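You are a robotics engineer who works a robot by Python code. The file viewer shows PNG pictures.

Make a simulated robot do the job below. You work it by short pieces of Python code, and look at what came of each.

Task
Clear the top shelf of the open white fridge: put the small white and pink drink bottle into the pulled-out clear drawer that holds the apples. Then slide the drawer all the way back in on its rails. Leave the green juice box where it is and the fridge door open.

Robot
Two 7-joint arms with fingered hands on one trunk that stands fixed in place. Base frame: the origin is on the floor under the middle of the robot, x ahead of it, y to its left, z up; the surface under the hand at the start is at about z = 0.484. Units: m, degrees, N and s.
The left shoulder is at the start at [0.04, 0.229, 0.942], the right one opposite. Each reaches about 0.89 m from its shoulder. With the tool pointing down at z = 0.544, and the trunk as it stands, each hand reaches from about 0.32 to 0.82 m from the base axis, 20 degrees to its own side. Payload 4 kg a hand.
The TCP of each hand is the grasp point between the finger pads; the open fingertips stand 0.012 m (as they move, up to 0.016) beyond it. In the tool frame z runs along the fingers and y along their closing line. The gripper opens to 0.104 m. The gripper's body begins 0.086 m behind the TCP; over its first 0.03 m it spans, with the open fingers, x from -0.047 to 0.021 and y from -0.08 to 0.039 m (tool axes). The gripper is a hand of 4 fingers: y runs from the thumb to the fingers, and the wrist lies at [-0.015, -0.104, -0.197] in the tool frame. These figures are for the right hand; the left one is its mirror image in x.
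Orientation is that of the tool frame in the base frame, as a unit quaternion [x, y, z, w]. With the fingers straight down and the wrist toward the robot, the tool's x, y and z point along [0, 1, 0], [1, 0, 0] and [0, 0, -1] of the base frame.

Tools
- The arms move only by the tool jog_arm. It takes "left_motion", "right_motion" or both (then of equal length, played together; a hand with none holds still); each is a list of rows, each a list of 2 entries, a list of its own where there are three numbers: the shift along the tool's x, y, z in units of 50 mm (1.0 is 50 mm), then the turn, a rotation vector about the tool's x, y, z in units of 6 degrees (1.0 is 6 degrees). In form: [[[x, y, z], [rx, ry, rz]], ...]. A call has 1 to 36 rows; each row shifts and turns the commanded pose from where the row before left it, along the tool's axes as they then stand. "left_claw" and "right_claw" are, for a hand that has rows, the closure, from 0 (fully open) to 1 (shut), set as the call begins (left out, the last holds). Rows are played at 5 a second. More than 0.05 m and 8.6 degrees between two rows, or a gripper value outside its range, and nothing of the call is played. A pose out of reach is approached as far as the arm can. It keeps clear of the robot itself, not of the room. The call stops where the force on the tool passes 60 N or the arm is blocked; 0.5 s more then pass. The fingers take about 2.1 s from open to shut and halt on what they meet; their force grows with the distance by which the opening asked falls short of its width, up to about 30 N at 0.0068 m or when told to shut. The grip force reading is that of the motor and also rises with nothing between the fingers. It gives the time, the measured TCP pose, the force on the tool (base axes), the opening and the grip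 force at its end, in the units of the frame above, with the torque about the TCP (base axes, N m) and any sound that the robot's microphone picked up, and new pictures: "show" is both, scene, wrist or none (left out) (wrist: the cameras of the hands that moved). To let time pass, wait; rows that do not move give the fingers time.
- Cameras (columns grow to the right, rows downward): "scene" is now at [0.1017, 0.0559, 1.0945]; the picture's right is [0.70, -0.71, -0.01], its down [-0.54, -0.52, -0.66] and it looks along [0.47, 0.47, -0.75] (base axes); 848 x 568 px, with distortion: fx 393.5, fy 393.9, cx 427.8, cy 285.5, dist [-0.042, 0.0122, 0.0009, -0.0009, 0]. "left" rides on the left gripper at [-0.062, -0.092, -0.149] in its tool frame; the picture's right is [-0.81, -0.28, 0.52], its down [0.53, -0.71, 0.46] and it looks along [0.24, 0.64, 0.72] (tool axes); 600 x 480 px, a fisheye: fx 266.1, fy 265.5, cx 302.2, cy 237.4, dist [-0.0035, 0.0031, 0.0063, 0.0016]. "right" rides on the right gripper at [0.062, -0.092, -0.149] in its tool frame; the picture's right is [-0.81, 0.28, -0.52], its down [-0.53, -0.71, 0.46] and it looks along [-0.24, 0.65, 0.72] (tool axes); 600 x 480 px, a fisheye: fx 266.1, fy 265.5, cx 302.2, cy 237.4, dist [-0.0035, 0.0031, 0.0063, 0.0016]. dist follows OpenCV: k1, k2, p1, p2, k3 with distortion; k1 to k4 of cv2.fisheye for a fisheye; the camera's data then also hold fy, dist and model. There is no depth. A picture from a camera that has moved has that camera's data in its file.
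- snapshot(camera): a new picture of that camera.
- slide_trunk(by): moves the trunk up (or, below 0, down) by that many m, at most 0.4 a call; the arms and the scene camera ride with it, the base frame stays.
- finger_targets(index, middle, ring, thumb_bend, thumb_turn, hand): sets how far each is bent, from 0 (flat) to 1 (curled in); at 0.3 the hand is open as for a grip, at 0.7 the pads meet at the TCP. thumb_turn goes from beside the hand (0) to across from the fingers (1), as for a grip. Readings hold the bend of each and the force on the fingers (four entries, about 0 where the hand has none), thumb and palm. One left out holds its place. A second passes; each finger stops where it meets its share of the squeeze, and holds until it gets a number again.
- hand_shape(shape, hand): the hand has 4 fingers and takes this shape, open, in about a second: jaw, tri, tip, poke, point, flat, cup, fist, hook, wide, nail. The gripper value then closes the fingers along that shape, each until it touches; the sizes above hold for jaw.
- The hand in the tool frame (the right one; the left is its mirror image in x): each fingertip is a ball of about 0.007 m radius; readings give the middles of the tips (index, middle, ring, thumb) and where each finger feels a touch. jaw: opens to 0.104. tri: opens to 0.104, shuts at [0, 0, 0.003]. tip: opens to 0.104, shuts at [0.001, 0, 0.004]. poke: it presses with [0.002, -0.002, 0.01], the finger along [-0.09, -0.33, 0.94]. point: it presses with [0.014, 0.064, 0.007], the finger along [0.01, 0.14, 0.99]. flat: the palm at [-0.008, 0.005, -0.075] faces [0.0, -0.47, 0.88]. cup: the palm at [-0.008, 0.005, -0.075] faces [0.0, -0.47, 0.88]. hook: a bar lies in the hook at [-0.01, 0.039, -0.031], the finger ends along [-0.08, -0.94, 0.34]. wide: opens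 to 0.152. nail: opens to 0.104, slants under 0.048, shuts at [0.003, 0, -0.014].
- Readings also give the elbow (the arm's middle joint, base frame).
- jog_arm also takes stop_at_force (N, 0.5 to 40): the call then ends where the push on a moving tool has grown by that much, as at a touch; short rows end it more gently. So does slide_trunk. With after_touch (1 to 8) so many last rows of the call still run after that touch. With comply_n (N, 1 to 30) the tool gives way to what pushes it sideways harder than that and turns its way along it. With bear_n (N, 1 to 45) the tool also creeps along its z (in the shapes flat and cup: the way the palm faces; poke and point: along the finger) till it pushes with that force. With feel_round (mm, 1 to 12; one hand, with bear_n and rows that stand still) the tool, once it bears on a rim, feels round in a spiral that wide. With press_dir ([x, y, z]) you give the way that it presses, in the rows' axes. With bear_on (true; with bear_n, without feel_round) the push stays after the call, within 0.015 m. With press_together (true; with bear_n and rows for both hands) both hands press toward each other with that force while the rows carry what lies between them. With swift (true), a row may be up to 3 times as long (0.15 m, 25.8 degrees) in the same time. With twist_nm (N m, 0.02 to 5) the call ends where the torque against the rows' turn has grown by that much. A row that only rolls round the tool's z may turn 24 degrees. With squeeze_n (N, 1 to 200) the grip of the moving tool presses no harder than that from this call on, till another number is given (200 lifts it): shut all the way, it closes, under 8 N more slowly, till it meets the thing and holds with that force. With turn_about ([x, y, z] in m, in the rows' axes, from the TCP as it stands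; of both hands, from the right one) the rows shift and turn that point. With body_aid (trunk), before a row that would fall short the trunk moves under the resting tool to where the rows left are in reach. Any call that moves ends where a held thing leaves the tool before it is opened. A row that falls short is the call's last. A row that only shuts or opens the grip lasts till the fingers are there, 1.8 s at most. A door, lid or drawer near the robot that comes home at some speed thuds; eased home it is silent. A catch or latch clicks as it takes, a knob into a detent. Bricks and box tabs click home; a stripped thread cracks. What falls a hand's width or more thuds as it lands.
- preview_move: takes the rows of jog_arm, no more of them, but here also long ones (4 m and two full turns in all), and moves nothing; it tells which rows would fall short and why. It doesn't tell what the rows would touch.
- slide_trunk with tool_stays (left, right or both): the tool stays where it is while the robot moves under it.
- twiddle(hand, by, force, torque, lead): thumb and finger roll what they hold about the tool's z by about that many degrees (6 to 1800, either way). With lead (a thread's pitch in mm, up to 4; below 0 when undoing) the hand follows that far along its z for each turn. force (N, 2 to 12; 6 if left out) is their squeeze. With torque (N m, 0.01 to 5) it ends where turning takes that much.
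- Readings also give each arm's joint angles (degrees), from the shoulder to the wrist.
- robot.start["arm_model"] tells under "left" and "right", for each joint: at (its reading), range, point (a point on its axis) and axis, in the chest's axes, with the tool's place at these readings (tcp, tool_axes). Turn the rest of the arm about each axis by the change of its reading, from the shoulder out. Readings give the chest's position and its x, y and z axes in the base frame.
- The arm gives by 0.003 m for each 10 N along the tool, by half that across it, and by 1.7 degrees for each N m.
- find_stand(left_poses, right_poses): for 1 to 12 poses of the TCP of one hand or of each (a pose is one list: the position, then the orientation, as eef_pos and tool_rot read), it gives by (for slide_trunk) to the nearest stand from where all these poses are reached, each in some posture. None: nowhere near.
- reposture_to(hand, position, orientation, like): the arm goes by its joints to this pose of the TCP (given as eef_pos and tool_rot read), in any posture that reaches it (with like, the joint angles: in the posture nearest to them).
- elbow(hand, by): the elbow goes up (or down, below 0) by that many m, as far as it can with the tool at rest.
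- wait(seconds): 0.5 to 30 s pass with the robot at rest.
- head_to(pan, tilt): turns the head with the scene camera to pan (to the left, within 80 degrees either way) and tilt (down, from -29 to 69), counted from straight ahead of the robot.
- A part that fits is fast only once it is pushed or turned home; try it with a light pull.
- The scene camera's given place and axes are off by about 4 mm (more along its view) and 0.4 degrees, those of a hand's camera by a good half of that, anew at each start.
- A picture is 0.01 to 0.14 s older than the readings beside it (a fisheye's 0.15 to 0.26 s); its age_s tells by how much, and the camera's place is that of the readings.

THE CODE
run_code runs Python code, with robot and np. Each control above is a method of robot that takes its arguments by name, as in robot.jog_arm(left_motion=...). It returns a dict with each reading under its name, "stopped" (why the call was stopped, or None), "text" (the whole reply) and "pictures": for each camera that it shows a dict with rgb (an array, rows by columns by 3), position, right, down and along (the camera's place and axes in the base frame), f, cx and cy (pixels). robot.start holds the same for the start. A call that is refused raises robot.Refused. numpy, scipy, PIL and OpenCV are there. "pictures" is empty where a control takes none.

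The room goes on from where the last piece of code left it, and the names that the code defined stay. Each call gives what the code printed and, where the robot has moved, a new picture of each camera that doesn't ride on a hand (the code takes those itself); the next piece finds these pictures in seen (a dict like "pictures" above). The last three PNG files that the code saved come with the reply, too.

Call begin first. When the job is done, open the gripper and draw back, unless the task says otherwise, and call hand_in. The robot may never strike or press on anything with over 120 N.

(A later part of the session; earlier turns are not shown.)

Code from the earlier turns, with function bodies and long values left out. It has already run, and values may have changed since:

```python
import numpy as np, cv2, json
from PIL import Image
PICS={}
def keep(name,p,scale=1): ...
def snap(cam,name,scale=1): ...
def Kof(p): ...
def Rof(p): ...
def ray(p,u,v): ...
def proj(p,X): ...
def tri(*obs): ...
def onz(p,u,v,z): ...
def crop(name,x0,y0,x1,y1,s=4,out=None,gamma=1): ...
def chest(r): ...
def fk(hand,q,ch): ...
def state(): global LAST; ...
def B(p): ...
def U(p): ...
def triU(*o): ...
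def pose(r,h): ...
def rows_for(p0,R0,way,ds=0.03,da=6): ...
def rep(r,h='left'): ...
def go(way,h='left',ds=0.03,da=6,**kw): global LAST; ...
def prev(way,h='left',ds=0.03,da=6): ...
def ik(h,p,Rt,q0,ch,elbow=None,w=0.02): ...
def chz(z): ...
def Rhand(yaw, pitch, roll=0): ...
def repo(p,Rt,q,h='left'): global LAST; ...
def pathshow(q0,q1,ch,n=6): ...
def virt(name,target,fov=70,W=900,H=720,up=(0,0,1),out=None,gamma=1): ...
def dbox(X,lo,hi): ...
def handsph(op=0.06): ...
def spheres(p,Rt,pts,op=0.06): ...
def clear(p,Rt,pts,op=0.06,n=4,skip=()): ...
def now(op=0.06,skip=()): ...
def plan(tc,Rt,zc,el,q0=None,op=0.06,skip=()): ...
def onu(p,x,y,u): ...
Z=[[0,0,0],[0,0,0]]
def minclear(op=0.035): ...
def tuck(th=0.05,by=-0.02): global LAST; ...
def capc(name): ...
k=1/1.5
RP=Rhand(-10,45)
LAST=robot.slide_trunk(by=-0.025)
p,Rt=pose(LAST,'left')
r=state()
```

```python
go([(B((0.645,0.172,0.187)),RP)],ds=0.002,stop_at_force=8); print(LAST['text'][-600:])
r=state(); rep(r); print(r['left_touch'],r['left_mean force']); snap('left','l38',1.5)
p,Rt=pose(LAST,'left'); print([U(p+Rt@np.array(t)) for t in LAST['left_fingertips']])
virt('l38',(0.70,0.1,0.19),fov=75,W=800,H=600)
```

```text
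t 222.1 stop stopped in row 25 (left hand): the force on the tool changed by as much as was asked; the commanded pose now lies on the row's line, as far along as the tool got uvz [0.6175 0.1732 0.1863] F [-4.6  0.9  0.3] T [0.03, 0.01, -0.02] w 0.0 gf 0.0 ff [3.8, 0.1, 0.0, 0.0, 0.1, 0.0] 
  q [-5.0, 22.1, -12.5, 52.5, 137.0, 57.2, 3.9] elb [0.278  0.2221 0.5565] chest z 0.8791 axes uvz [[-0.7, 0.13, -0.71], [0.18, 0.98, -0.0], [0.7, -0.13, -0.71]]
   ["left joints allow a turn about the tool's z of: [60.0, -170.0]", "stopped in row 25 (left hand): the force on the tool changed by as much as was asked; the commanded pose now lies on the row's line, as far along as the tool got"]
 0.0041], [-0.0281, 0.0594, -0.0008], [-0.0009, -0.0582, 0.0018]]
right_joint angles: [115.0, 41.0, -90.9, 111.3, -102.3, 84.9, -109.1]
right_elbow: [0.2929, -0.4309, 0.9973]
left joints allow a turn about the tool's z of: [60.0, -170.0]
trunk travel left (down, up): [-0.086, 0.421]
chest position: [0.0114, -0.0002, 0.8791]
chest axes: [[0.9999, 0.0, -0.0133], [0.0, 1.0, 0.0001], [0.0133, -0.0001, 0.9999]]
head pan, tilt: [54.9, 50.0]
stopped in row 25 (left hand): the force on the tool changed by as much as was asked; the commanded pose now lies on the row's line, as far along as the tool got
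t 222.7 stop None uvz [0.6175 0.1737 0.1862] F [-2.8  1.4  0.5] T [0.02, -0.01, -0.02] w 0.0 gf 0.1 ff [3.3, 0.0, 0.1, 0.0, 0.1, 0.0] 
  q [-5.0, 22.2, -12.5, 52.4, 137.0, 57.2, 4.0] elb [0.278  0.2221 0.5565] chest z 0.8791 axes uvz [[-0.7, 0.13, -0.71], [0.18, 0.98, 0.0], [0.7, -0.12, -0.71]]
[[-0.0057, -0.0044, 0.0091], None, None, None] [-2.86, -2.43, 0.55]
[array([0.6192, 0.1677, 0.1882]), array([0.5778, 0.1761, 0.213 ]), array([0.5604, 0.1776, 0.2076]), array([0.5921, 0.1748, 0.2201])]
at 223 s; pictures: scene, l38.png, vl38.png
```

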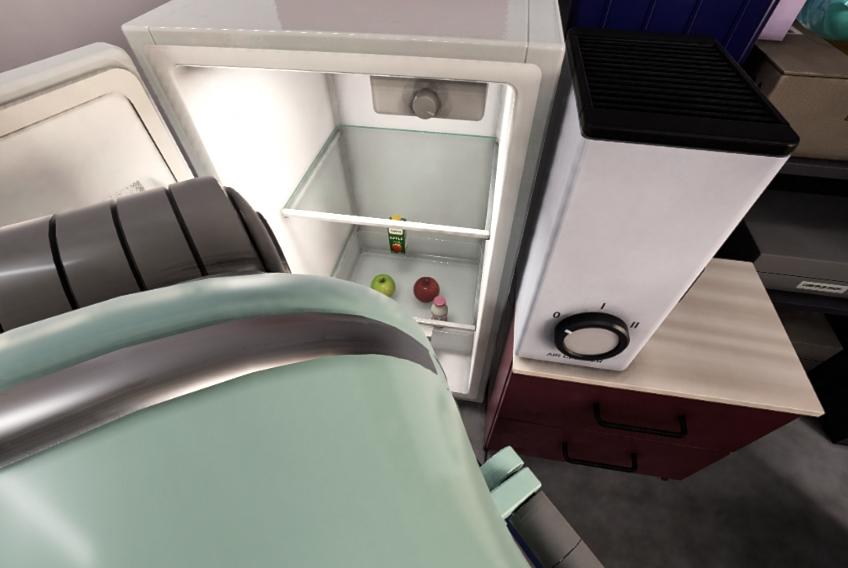

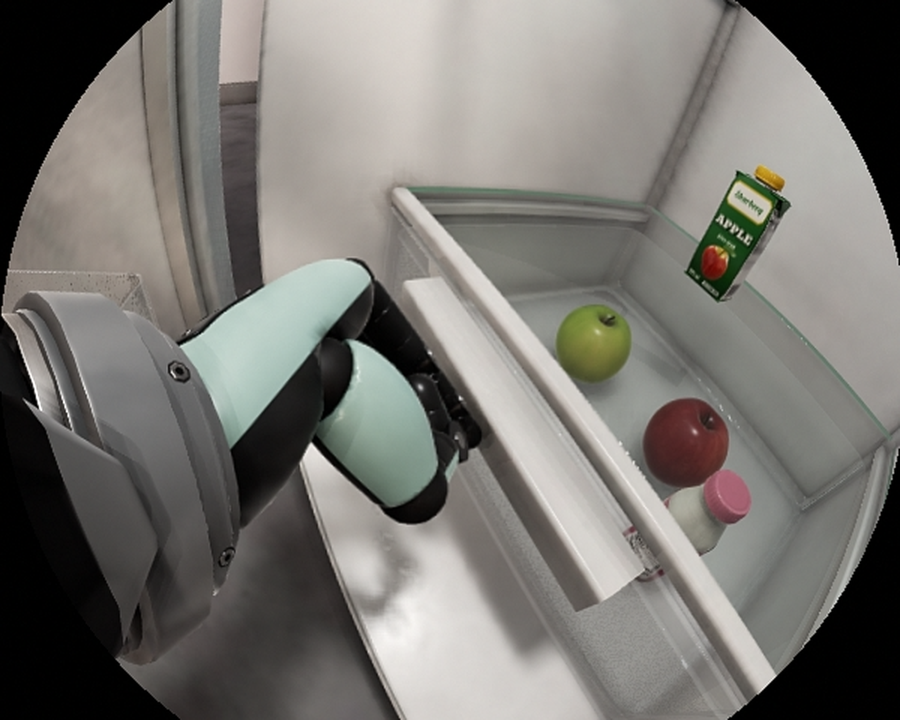

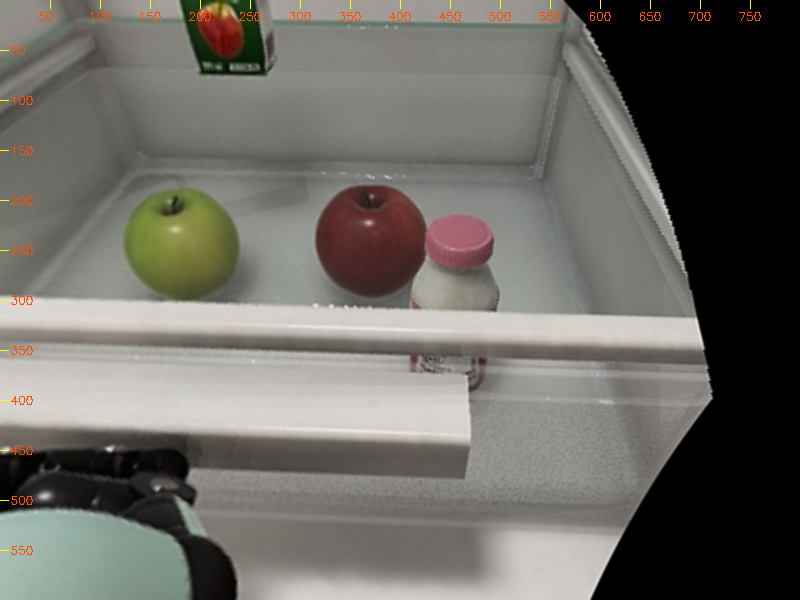

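```python
go([(B((0.630,0.172,0.187)),RP)],ds=0.001,stop_at_force=14)
r=state(); rep(r); print(r['left_touch'],r['left_mean force']); snap('left','l39',1.5)
p,Rt=pose(LAST,'left'); print([U(p+Rt@np.array(t)) for t in LAST['left_fingertips']], U(p+Rt@np.array(r['left_touch'][0])) if r['left_touch'][0] else None)
```

```text
t 225.3 stop stopped in row 11 (left hand): the force on the tool changed by as much as was asked; the commanded pose now lies on the row's line, as far along as the tool got uvz [0.6191 0.172  0.1858] F [-2.1  0.6  0.4] T [0.02, -0.01, -0.01] w 0.0 gf 0.1 ff [1.9, 0.0, 0.0, 0.0, 0.0, 0.0] 
  q [-4.8, 22.1, -12.1, 52.3, 137.2, 57.2, 3.0] elb [0.2799 0.2191 0.5583] chest z 0.8791 axes uvz [[-0.7, 0.13, -0.7], [0.18, 0.98, 0.0], [0.69, -0.12, -0.71]]
   ["left joints allow a turn about the tool's z of: [60.0, -170.0]", "stopped in row 11 (left hand): the force on the tool changed by as much as was asked; the commanded pose now lies on the row's line, as far along as the tool got"]
t 225.8 stop None uvz [0.6193 0.1718 0.1864] F [-0.9 -0.8 -0.2] T [-0.01, 0.02, -0.01] w 0.0 gf 0.1 ff [0.8, 0.0, 0.0, 0.0, 0.0, 0.0] 
  q [-4.8, 21.8, -12.0, 52.1, 136.8, 57.3, 4.1] elb [0.2804 0.2212 0.5568] chest z 0.8791 axes uvz [[-0.7, 0.12, -0.71], [0.17, 0.99, -0.0], [0.7, -0.12, -0.71]]
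[[-0.0063, -0.0052, 0.0083], None, None, None] [-0.32, -0.96, -0.17]
[array([0.6212, 0.1647, 0.1891]), array([0.5795, 0.1739, 0.2131]), array([0.5621, 0.1752, 0.2076]), array([0.5938, 0.1728, 0.2203])] [0.6286 0.165  0.185 ]
at 226 s; pictures: scene, l39.png
```

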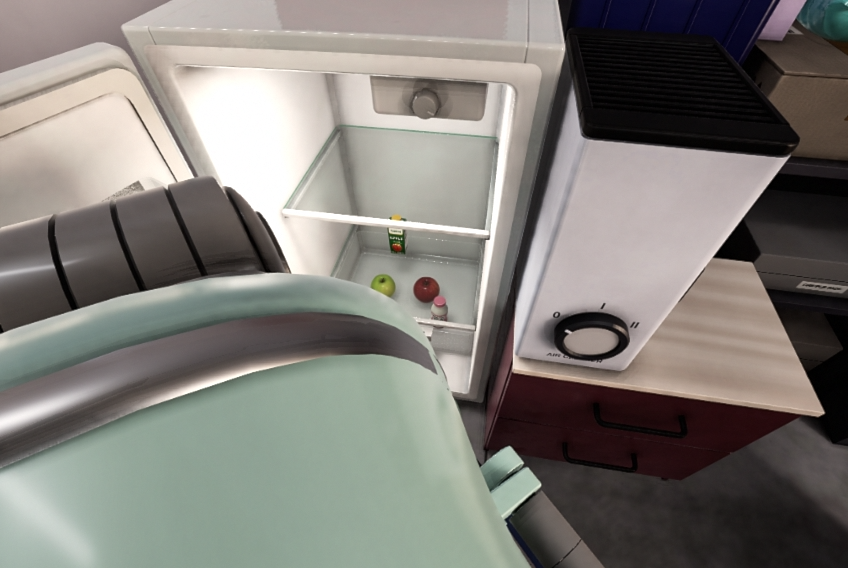

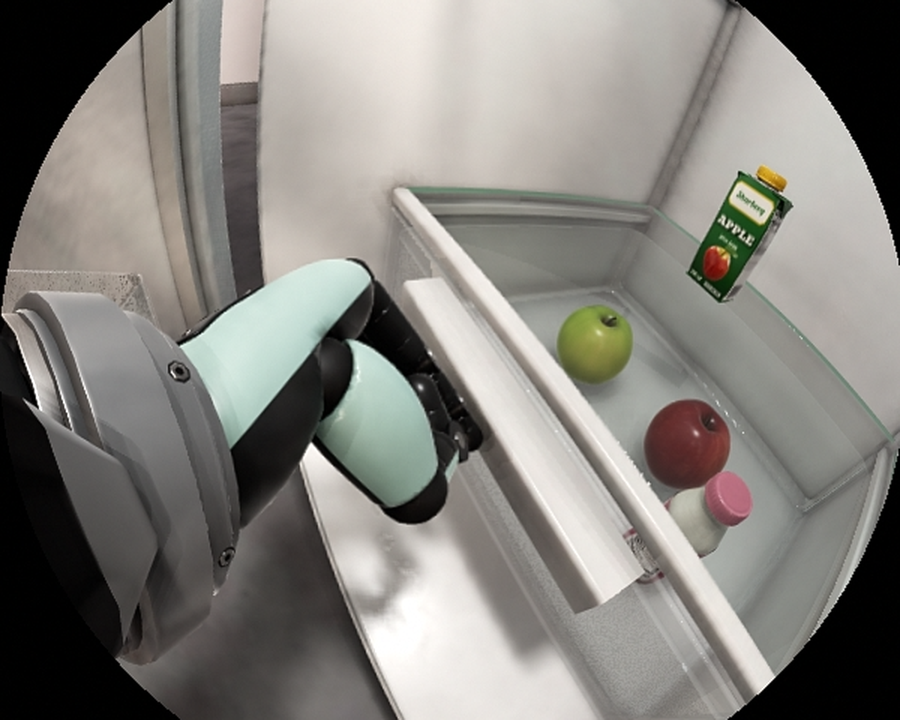

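```python
go([(B((0.58,0.17,0.19)),RP)],ds=0.008)
go([(B((0.47,0.15,0.27)),Rhand(-20,45))],ds=0.02); now(0.03,skip=('handle','drfront','red','green')); tuck(0.06)
LAST=robot.hand_shape(shape='jaw',hand='left')
LAST=robot.jog_arm(left_motion=[Z]*3,left_claw=0.0,squeeze_n=200); rep(LAST)
r=robot.wait(seconds=2); LAST=r; snap('left','l40',1.5); virt('l40',(0.72,0.16,0.2),fov=75)
now(skip=('handle','drfront','red','green'))
```

```text
t 227.2 stop None uvz [0.5793 0.1702 0.192 ] F [-0.1  0.1 -0.5] T [0.02, 0.0, 0.01] w 0.0 gf 0.1 ff [0.0, 0.1, 0.1, 0.0, 0.0, 0.0] 
  q [-11.1, 20.6, -11.6, 60.9, 135.8, 61.3, 3.5] elb [0.2499 0.2383 0.5568] chest z 0.8791 axes uvz [[-0.7, 0.13, -0.71], [0.18, 0.98, -0.0], [0.7, -0.13, -0.71]]
   ["left joints allow a turn about the tool's z of: [360.0, -60.0]"]
t 229.1 stop None uvz [0.4718 0.1509 0.2688] F [-0.1  0.3  0. ] T [0.0, -0.05, 0.02] w 0.0 gf 0.0 ff [0.1, 0.1, 0.0, 0.0, 0.0, 0.0] 
  q [-32.8, 22.1, -14.3, 95.0, 131.4, 72.5, -3.2] elb [0.169  0.3281 0.5942] chest z 0.8792 axes uvz [[-0.67, 0.24, -0.7], [0.34, 0.94, 0.01], [0.66, -0.23, -0.71]]
   ["left joints allow a turn about the tool's z of: [210.0, -50.0]"]
  clear [(0.028, 'binU', 'elbow'), (0.085, 'door', 'elbow'), (0.088, 'binL', 'hand'), (0.143, 'drfloor', 'hand')] wr [0.2957 0.1027 0.3974]
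  tucked [0.0837 0.2674 0.5815] [-34.4, 1.9, 6.7, 95.4, 119.6, 54.1, -17.4] 0.11
t 232.2 stop None uvz [0.4715 0.151  0.2691] F [ 0.6  0.6 -0.3] T [-0.01, -0.04, 0.01] w 0.0975 gf 0.1 ff [0.1, 0.0, 0.0, 0.1, 0.0, 0.1] 
  q [-34.4, 2.0, 6.6, 95.3, 119.5, 54.2, -17.3] elb [0.084  0.2653 0.5741] chest z 0.8789 axes uvz [[-0.67, 0.24, -0.7], [0.34, 0.94, -0.0], [0.66, -0.24, -0.71]]
   ["left joints allow a turn about the tool's z of: [360.0, -10.0]"]
  clear [(0.082, 'binL', 'hand'), (0.109, 'binU', 'elbow'), (0.128, 'door', 'hand'), (0.13, 'drright', 'hand')] wr [0.2957 0.1037 0.3983]
at 235 s; pictures: scene, l40.png, vl40.png
```

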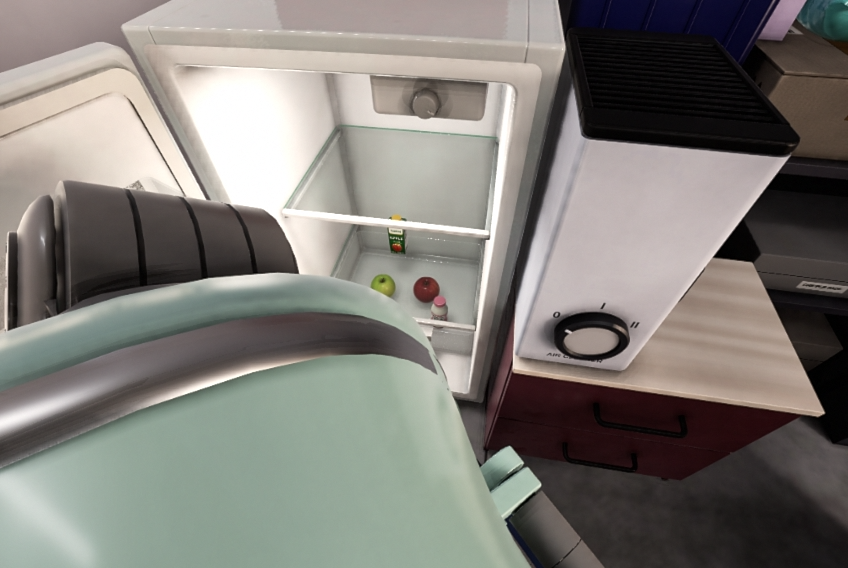

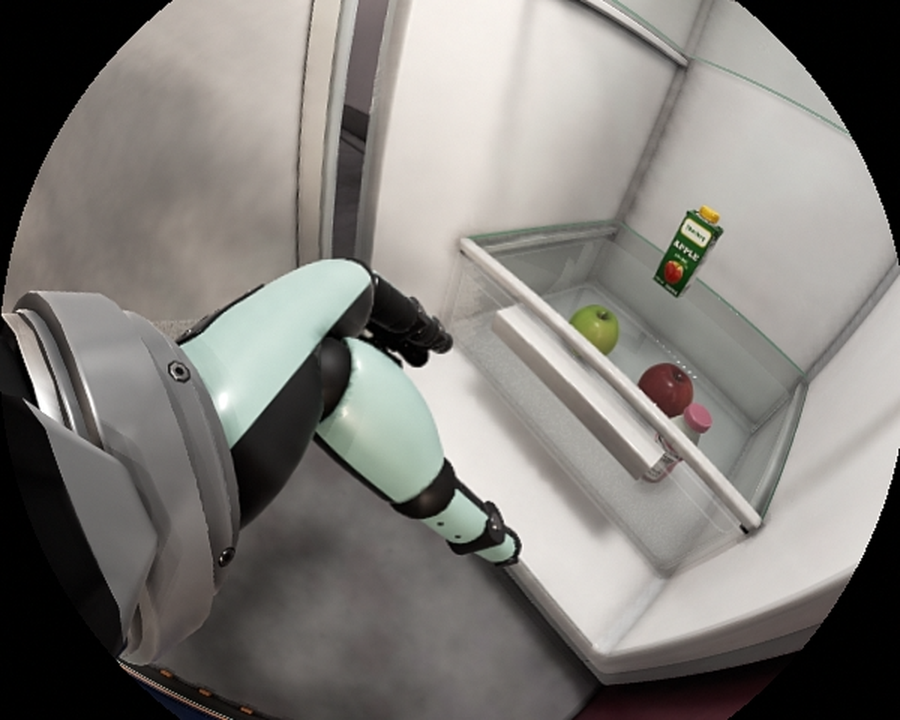

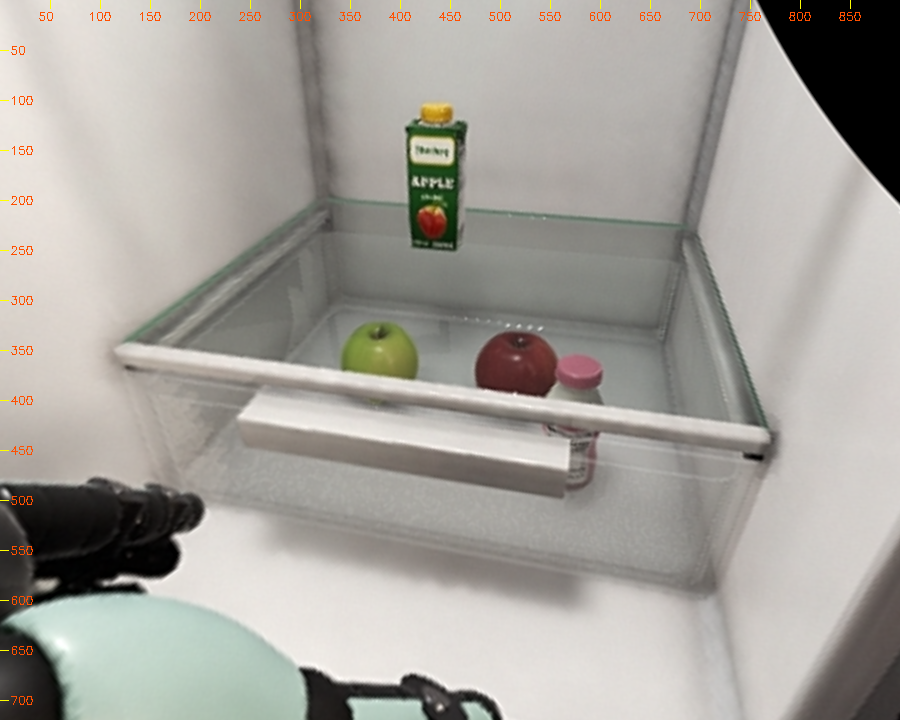

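```python
LAST=robot.slide_trunk(by=0.0625); rep(LAST)
r=robot.head_to(pan=75,tilt=45); keep('sE1',r['pictures']['scene'])
r=robot.head_to(pan=25,tilt=50); keep('sE2',r['pictures']['scene']); LAST=r
Image.fromarray(np.vstack([PICS['s1']['rgb'][:450],PICS['sE1']['rgb'][:450]])).save('cmp1.png')
Image.fromarray(np.vstack([PICS['s5']['rgb'][:480],PICS['sE2']['rgb'][:480]])).save('cmp2.png')
print('handle corner now',triU(('vl40',569,472),('l39',597*k,602*k)))
now(skip=('handle','drfront','red','green','drright','drfloor'))
snap('left','l41',1.5)
```

```text
t 238.4 stop None uvz [0.4721 0.1498 0.3324] F [-0.6  0.   0.4] T [-0.02, 0.01, 0.0] w 0.0975 gf 0.1 ff [0.0, 0.0, 0.1, 0.1, 0.0, 0.0] 
  q [-34.6, 1.5, 7.1, 95.9, 119.5, 53.8, -18.0] elb [0.0781 0.2643 0.6392] chest z 0.9413 axes uvz [[-0.67, 0.24, -0.7], [0.34, 0.94, -0.0], [0.66, -0.24, -0.71]]
handle corner now (array([0.6339, 0.0735, 0.1911]), [0.0012, 0.0012])
  clear [(0.091, 'binU', 'elbow'), (0.125, 'binL', 'hand'), (0.129, 'door', 'hand'), (0.142, 'rwall', 'hand')] wr [0.296  0.1031 0.4621]
at 245 s; pictures: scene, cmp1.png, cmp2.png, l41.png
```

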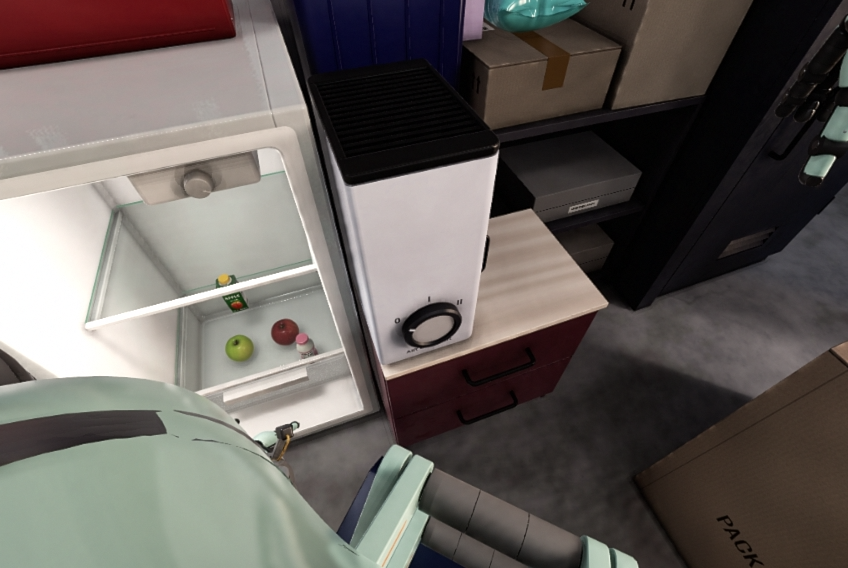

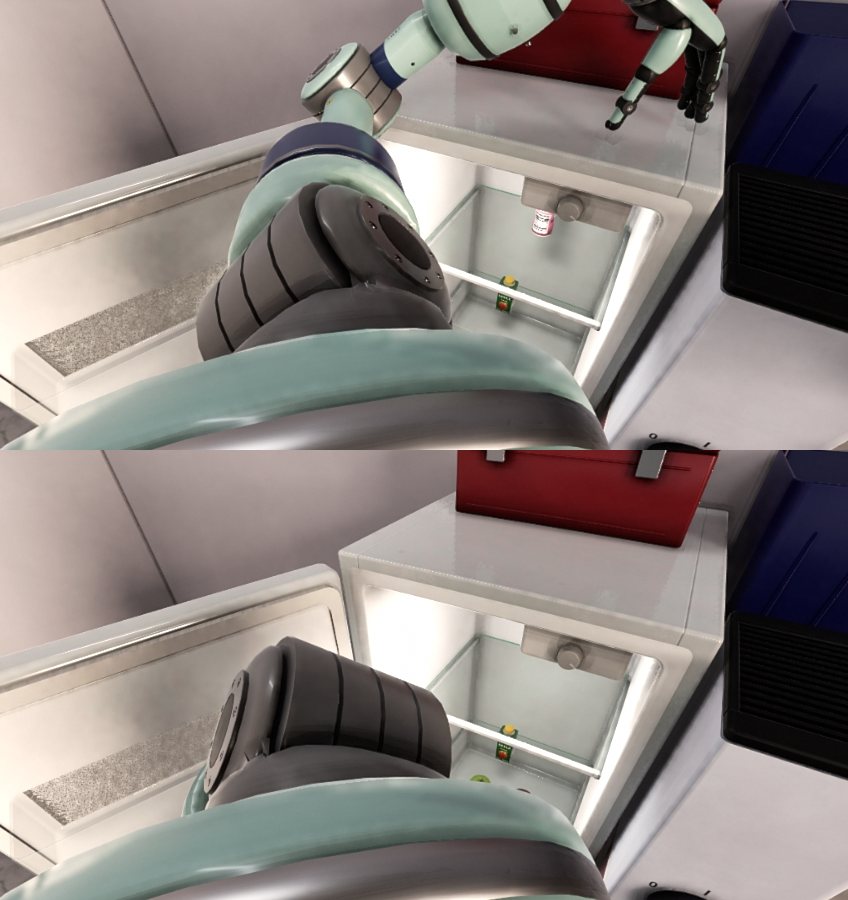

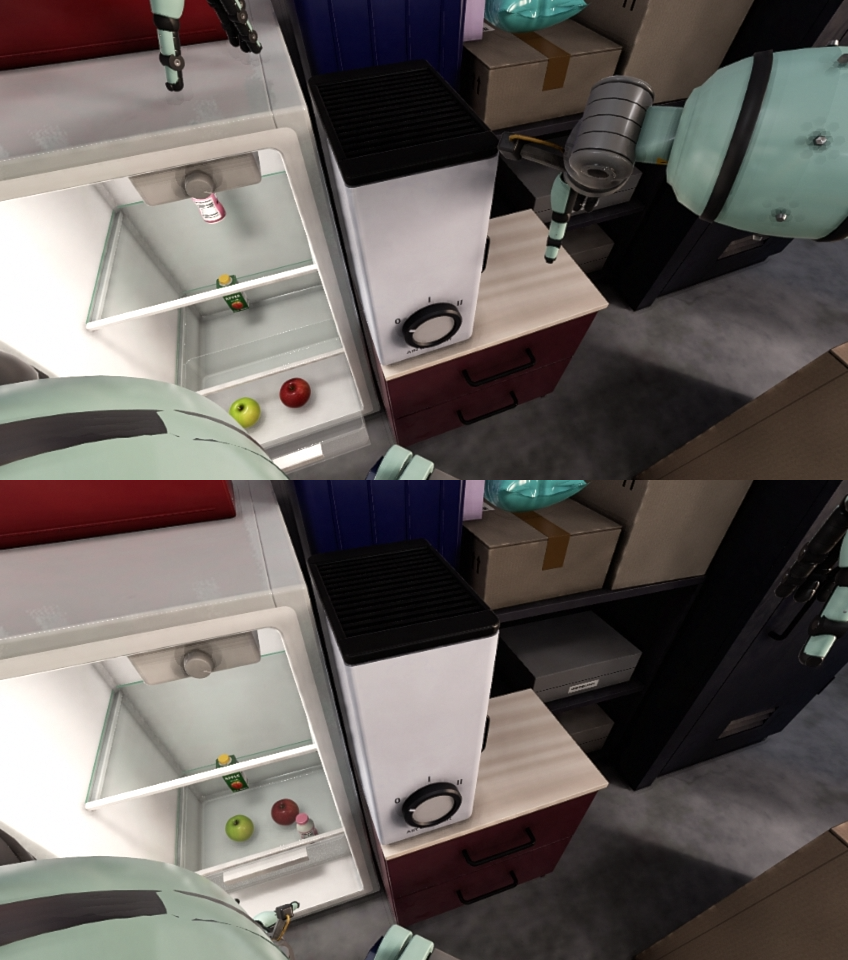

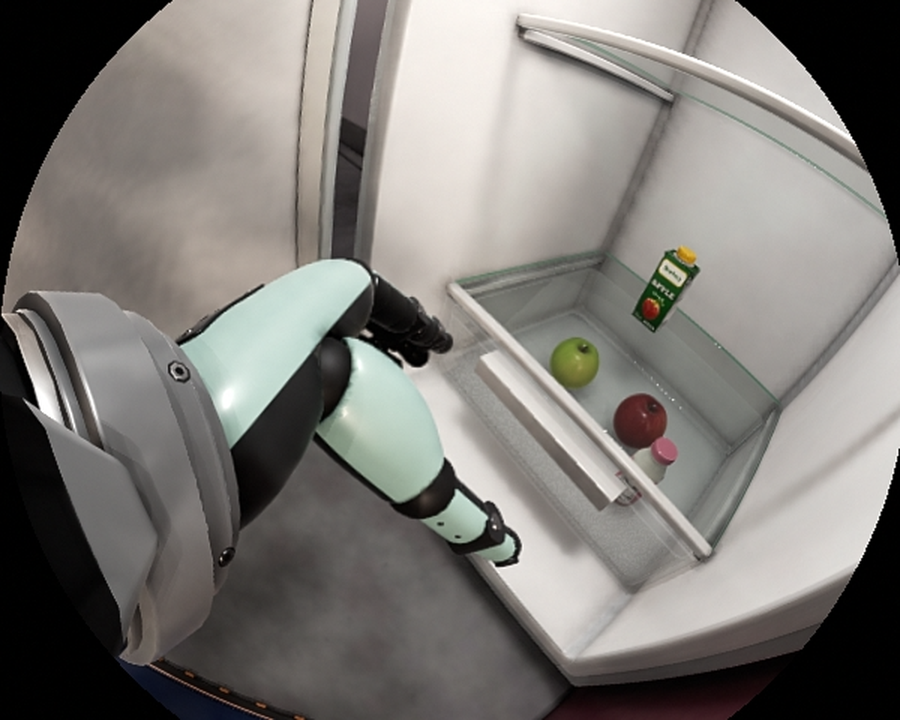

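Request:
hand_in()

```text
Handed in.
```

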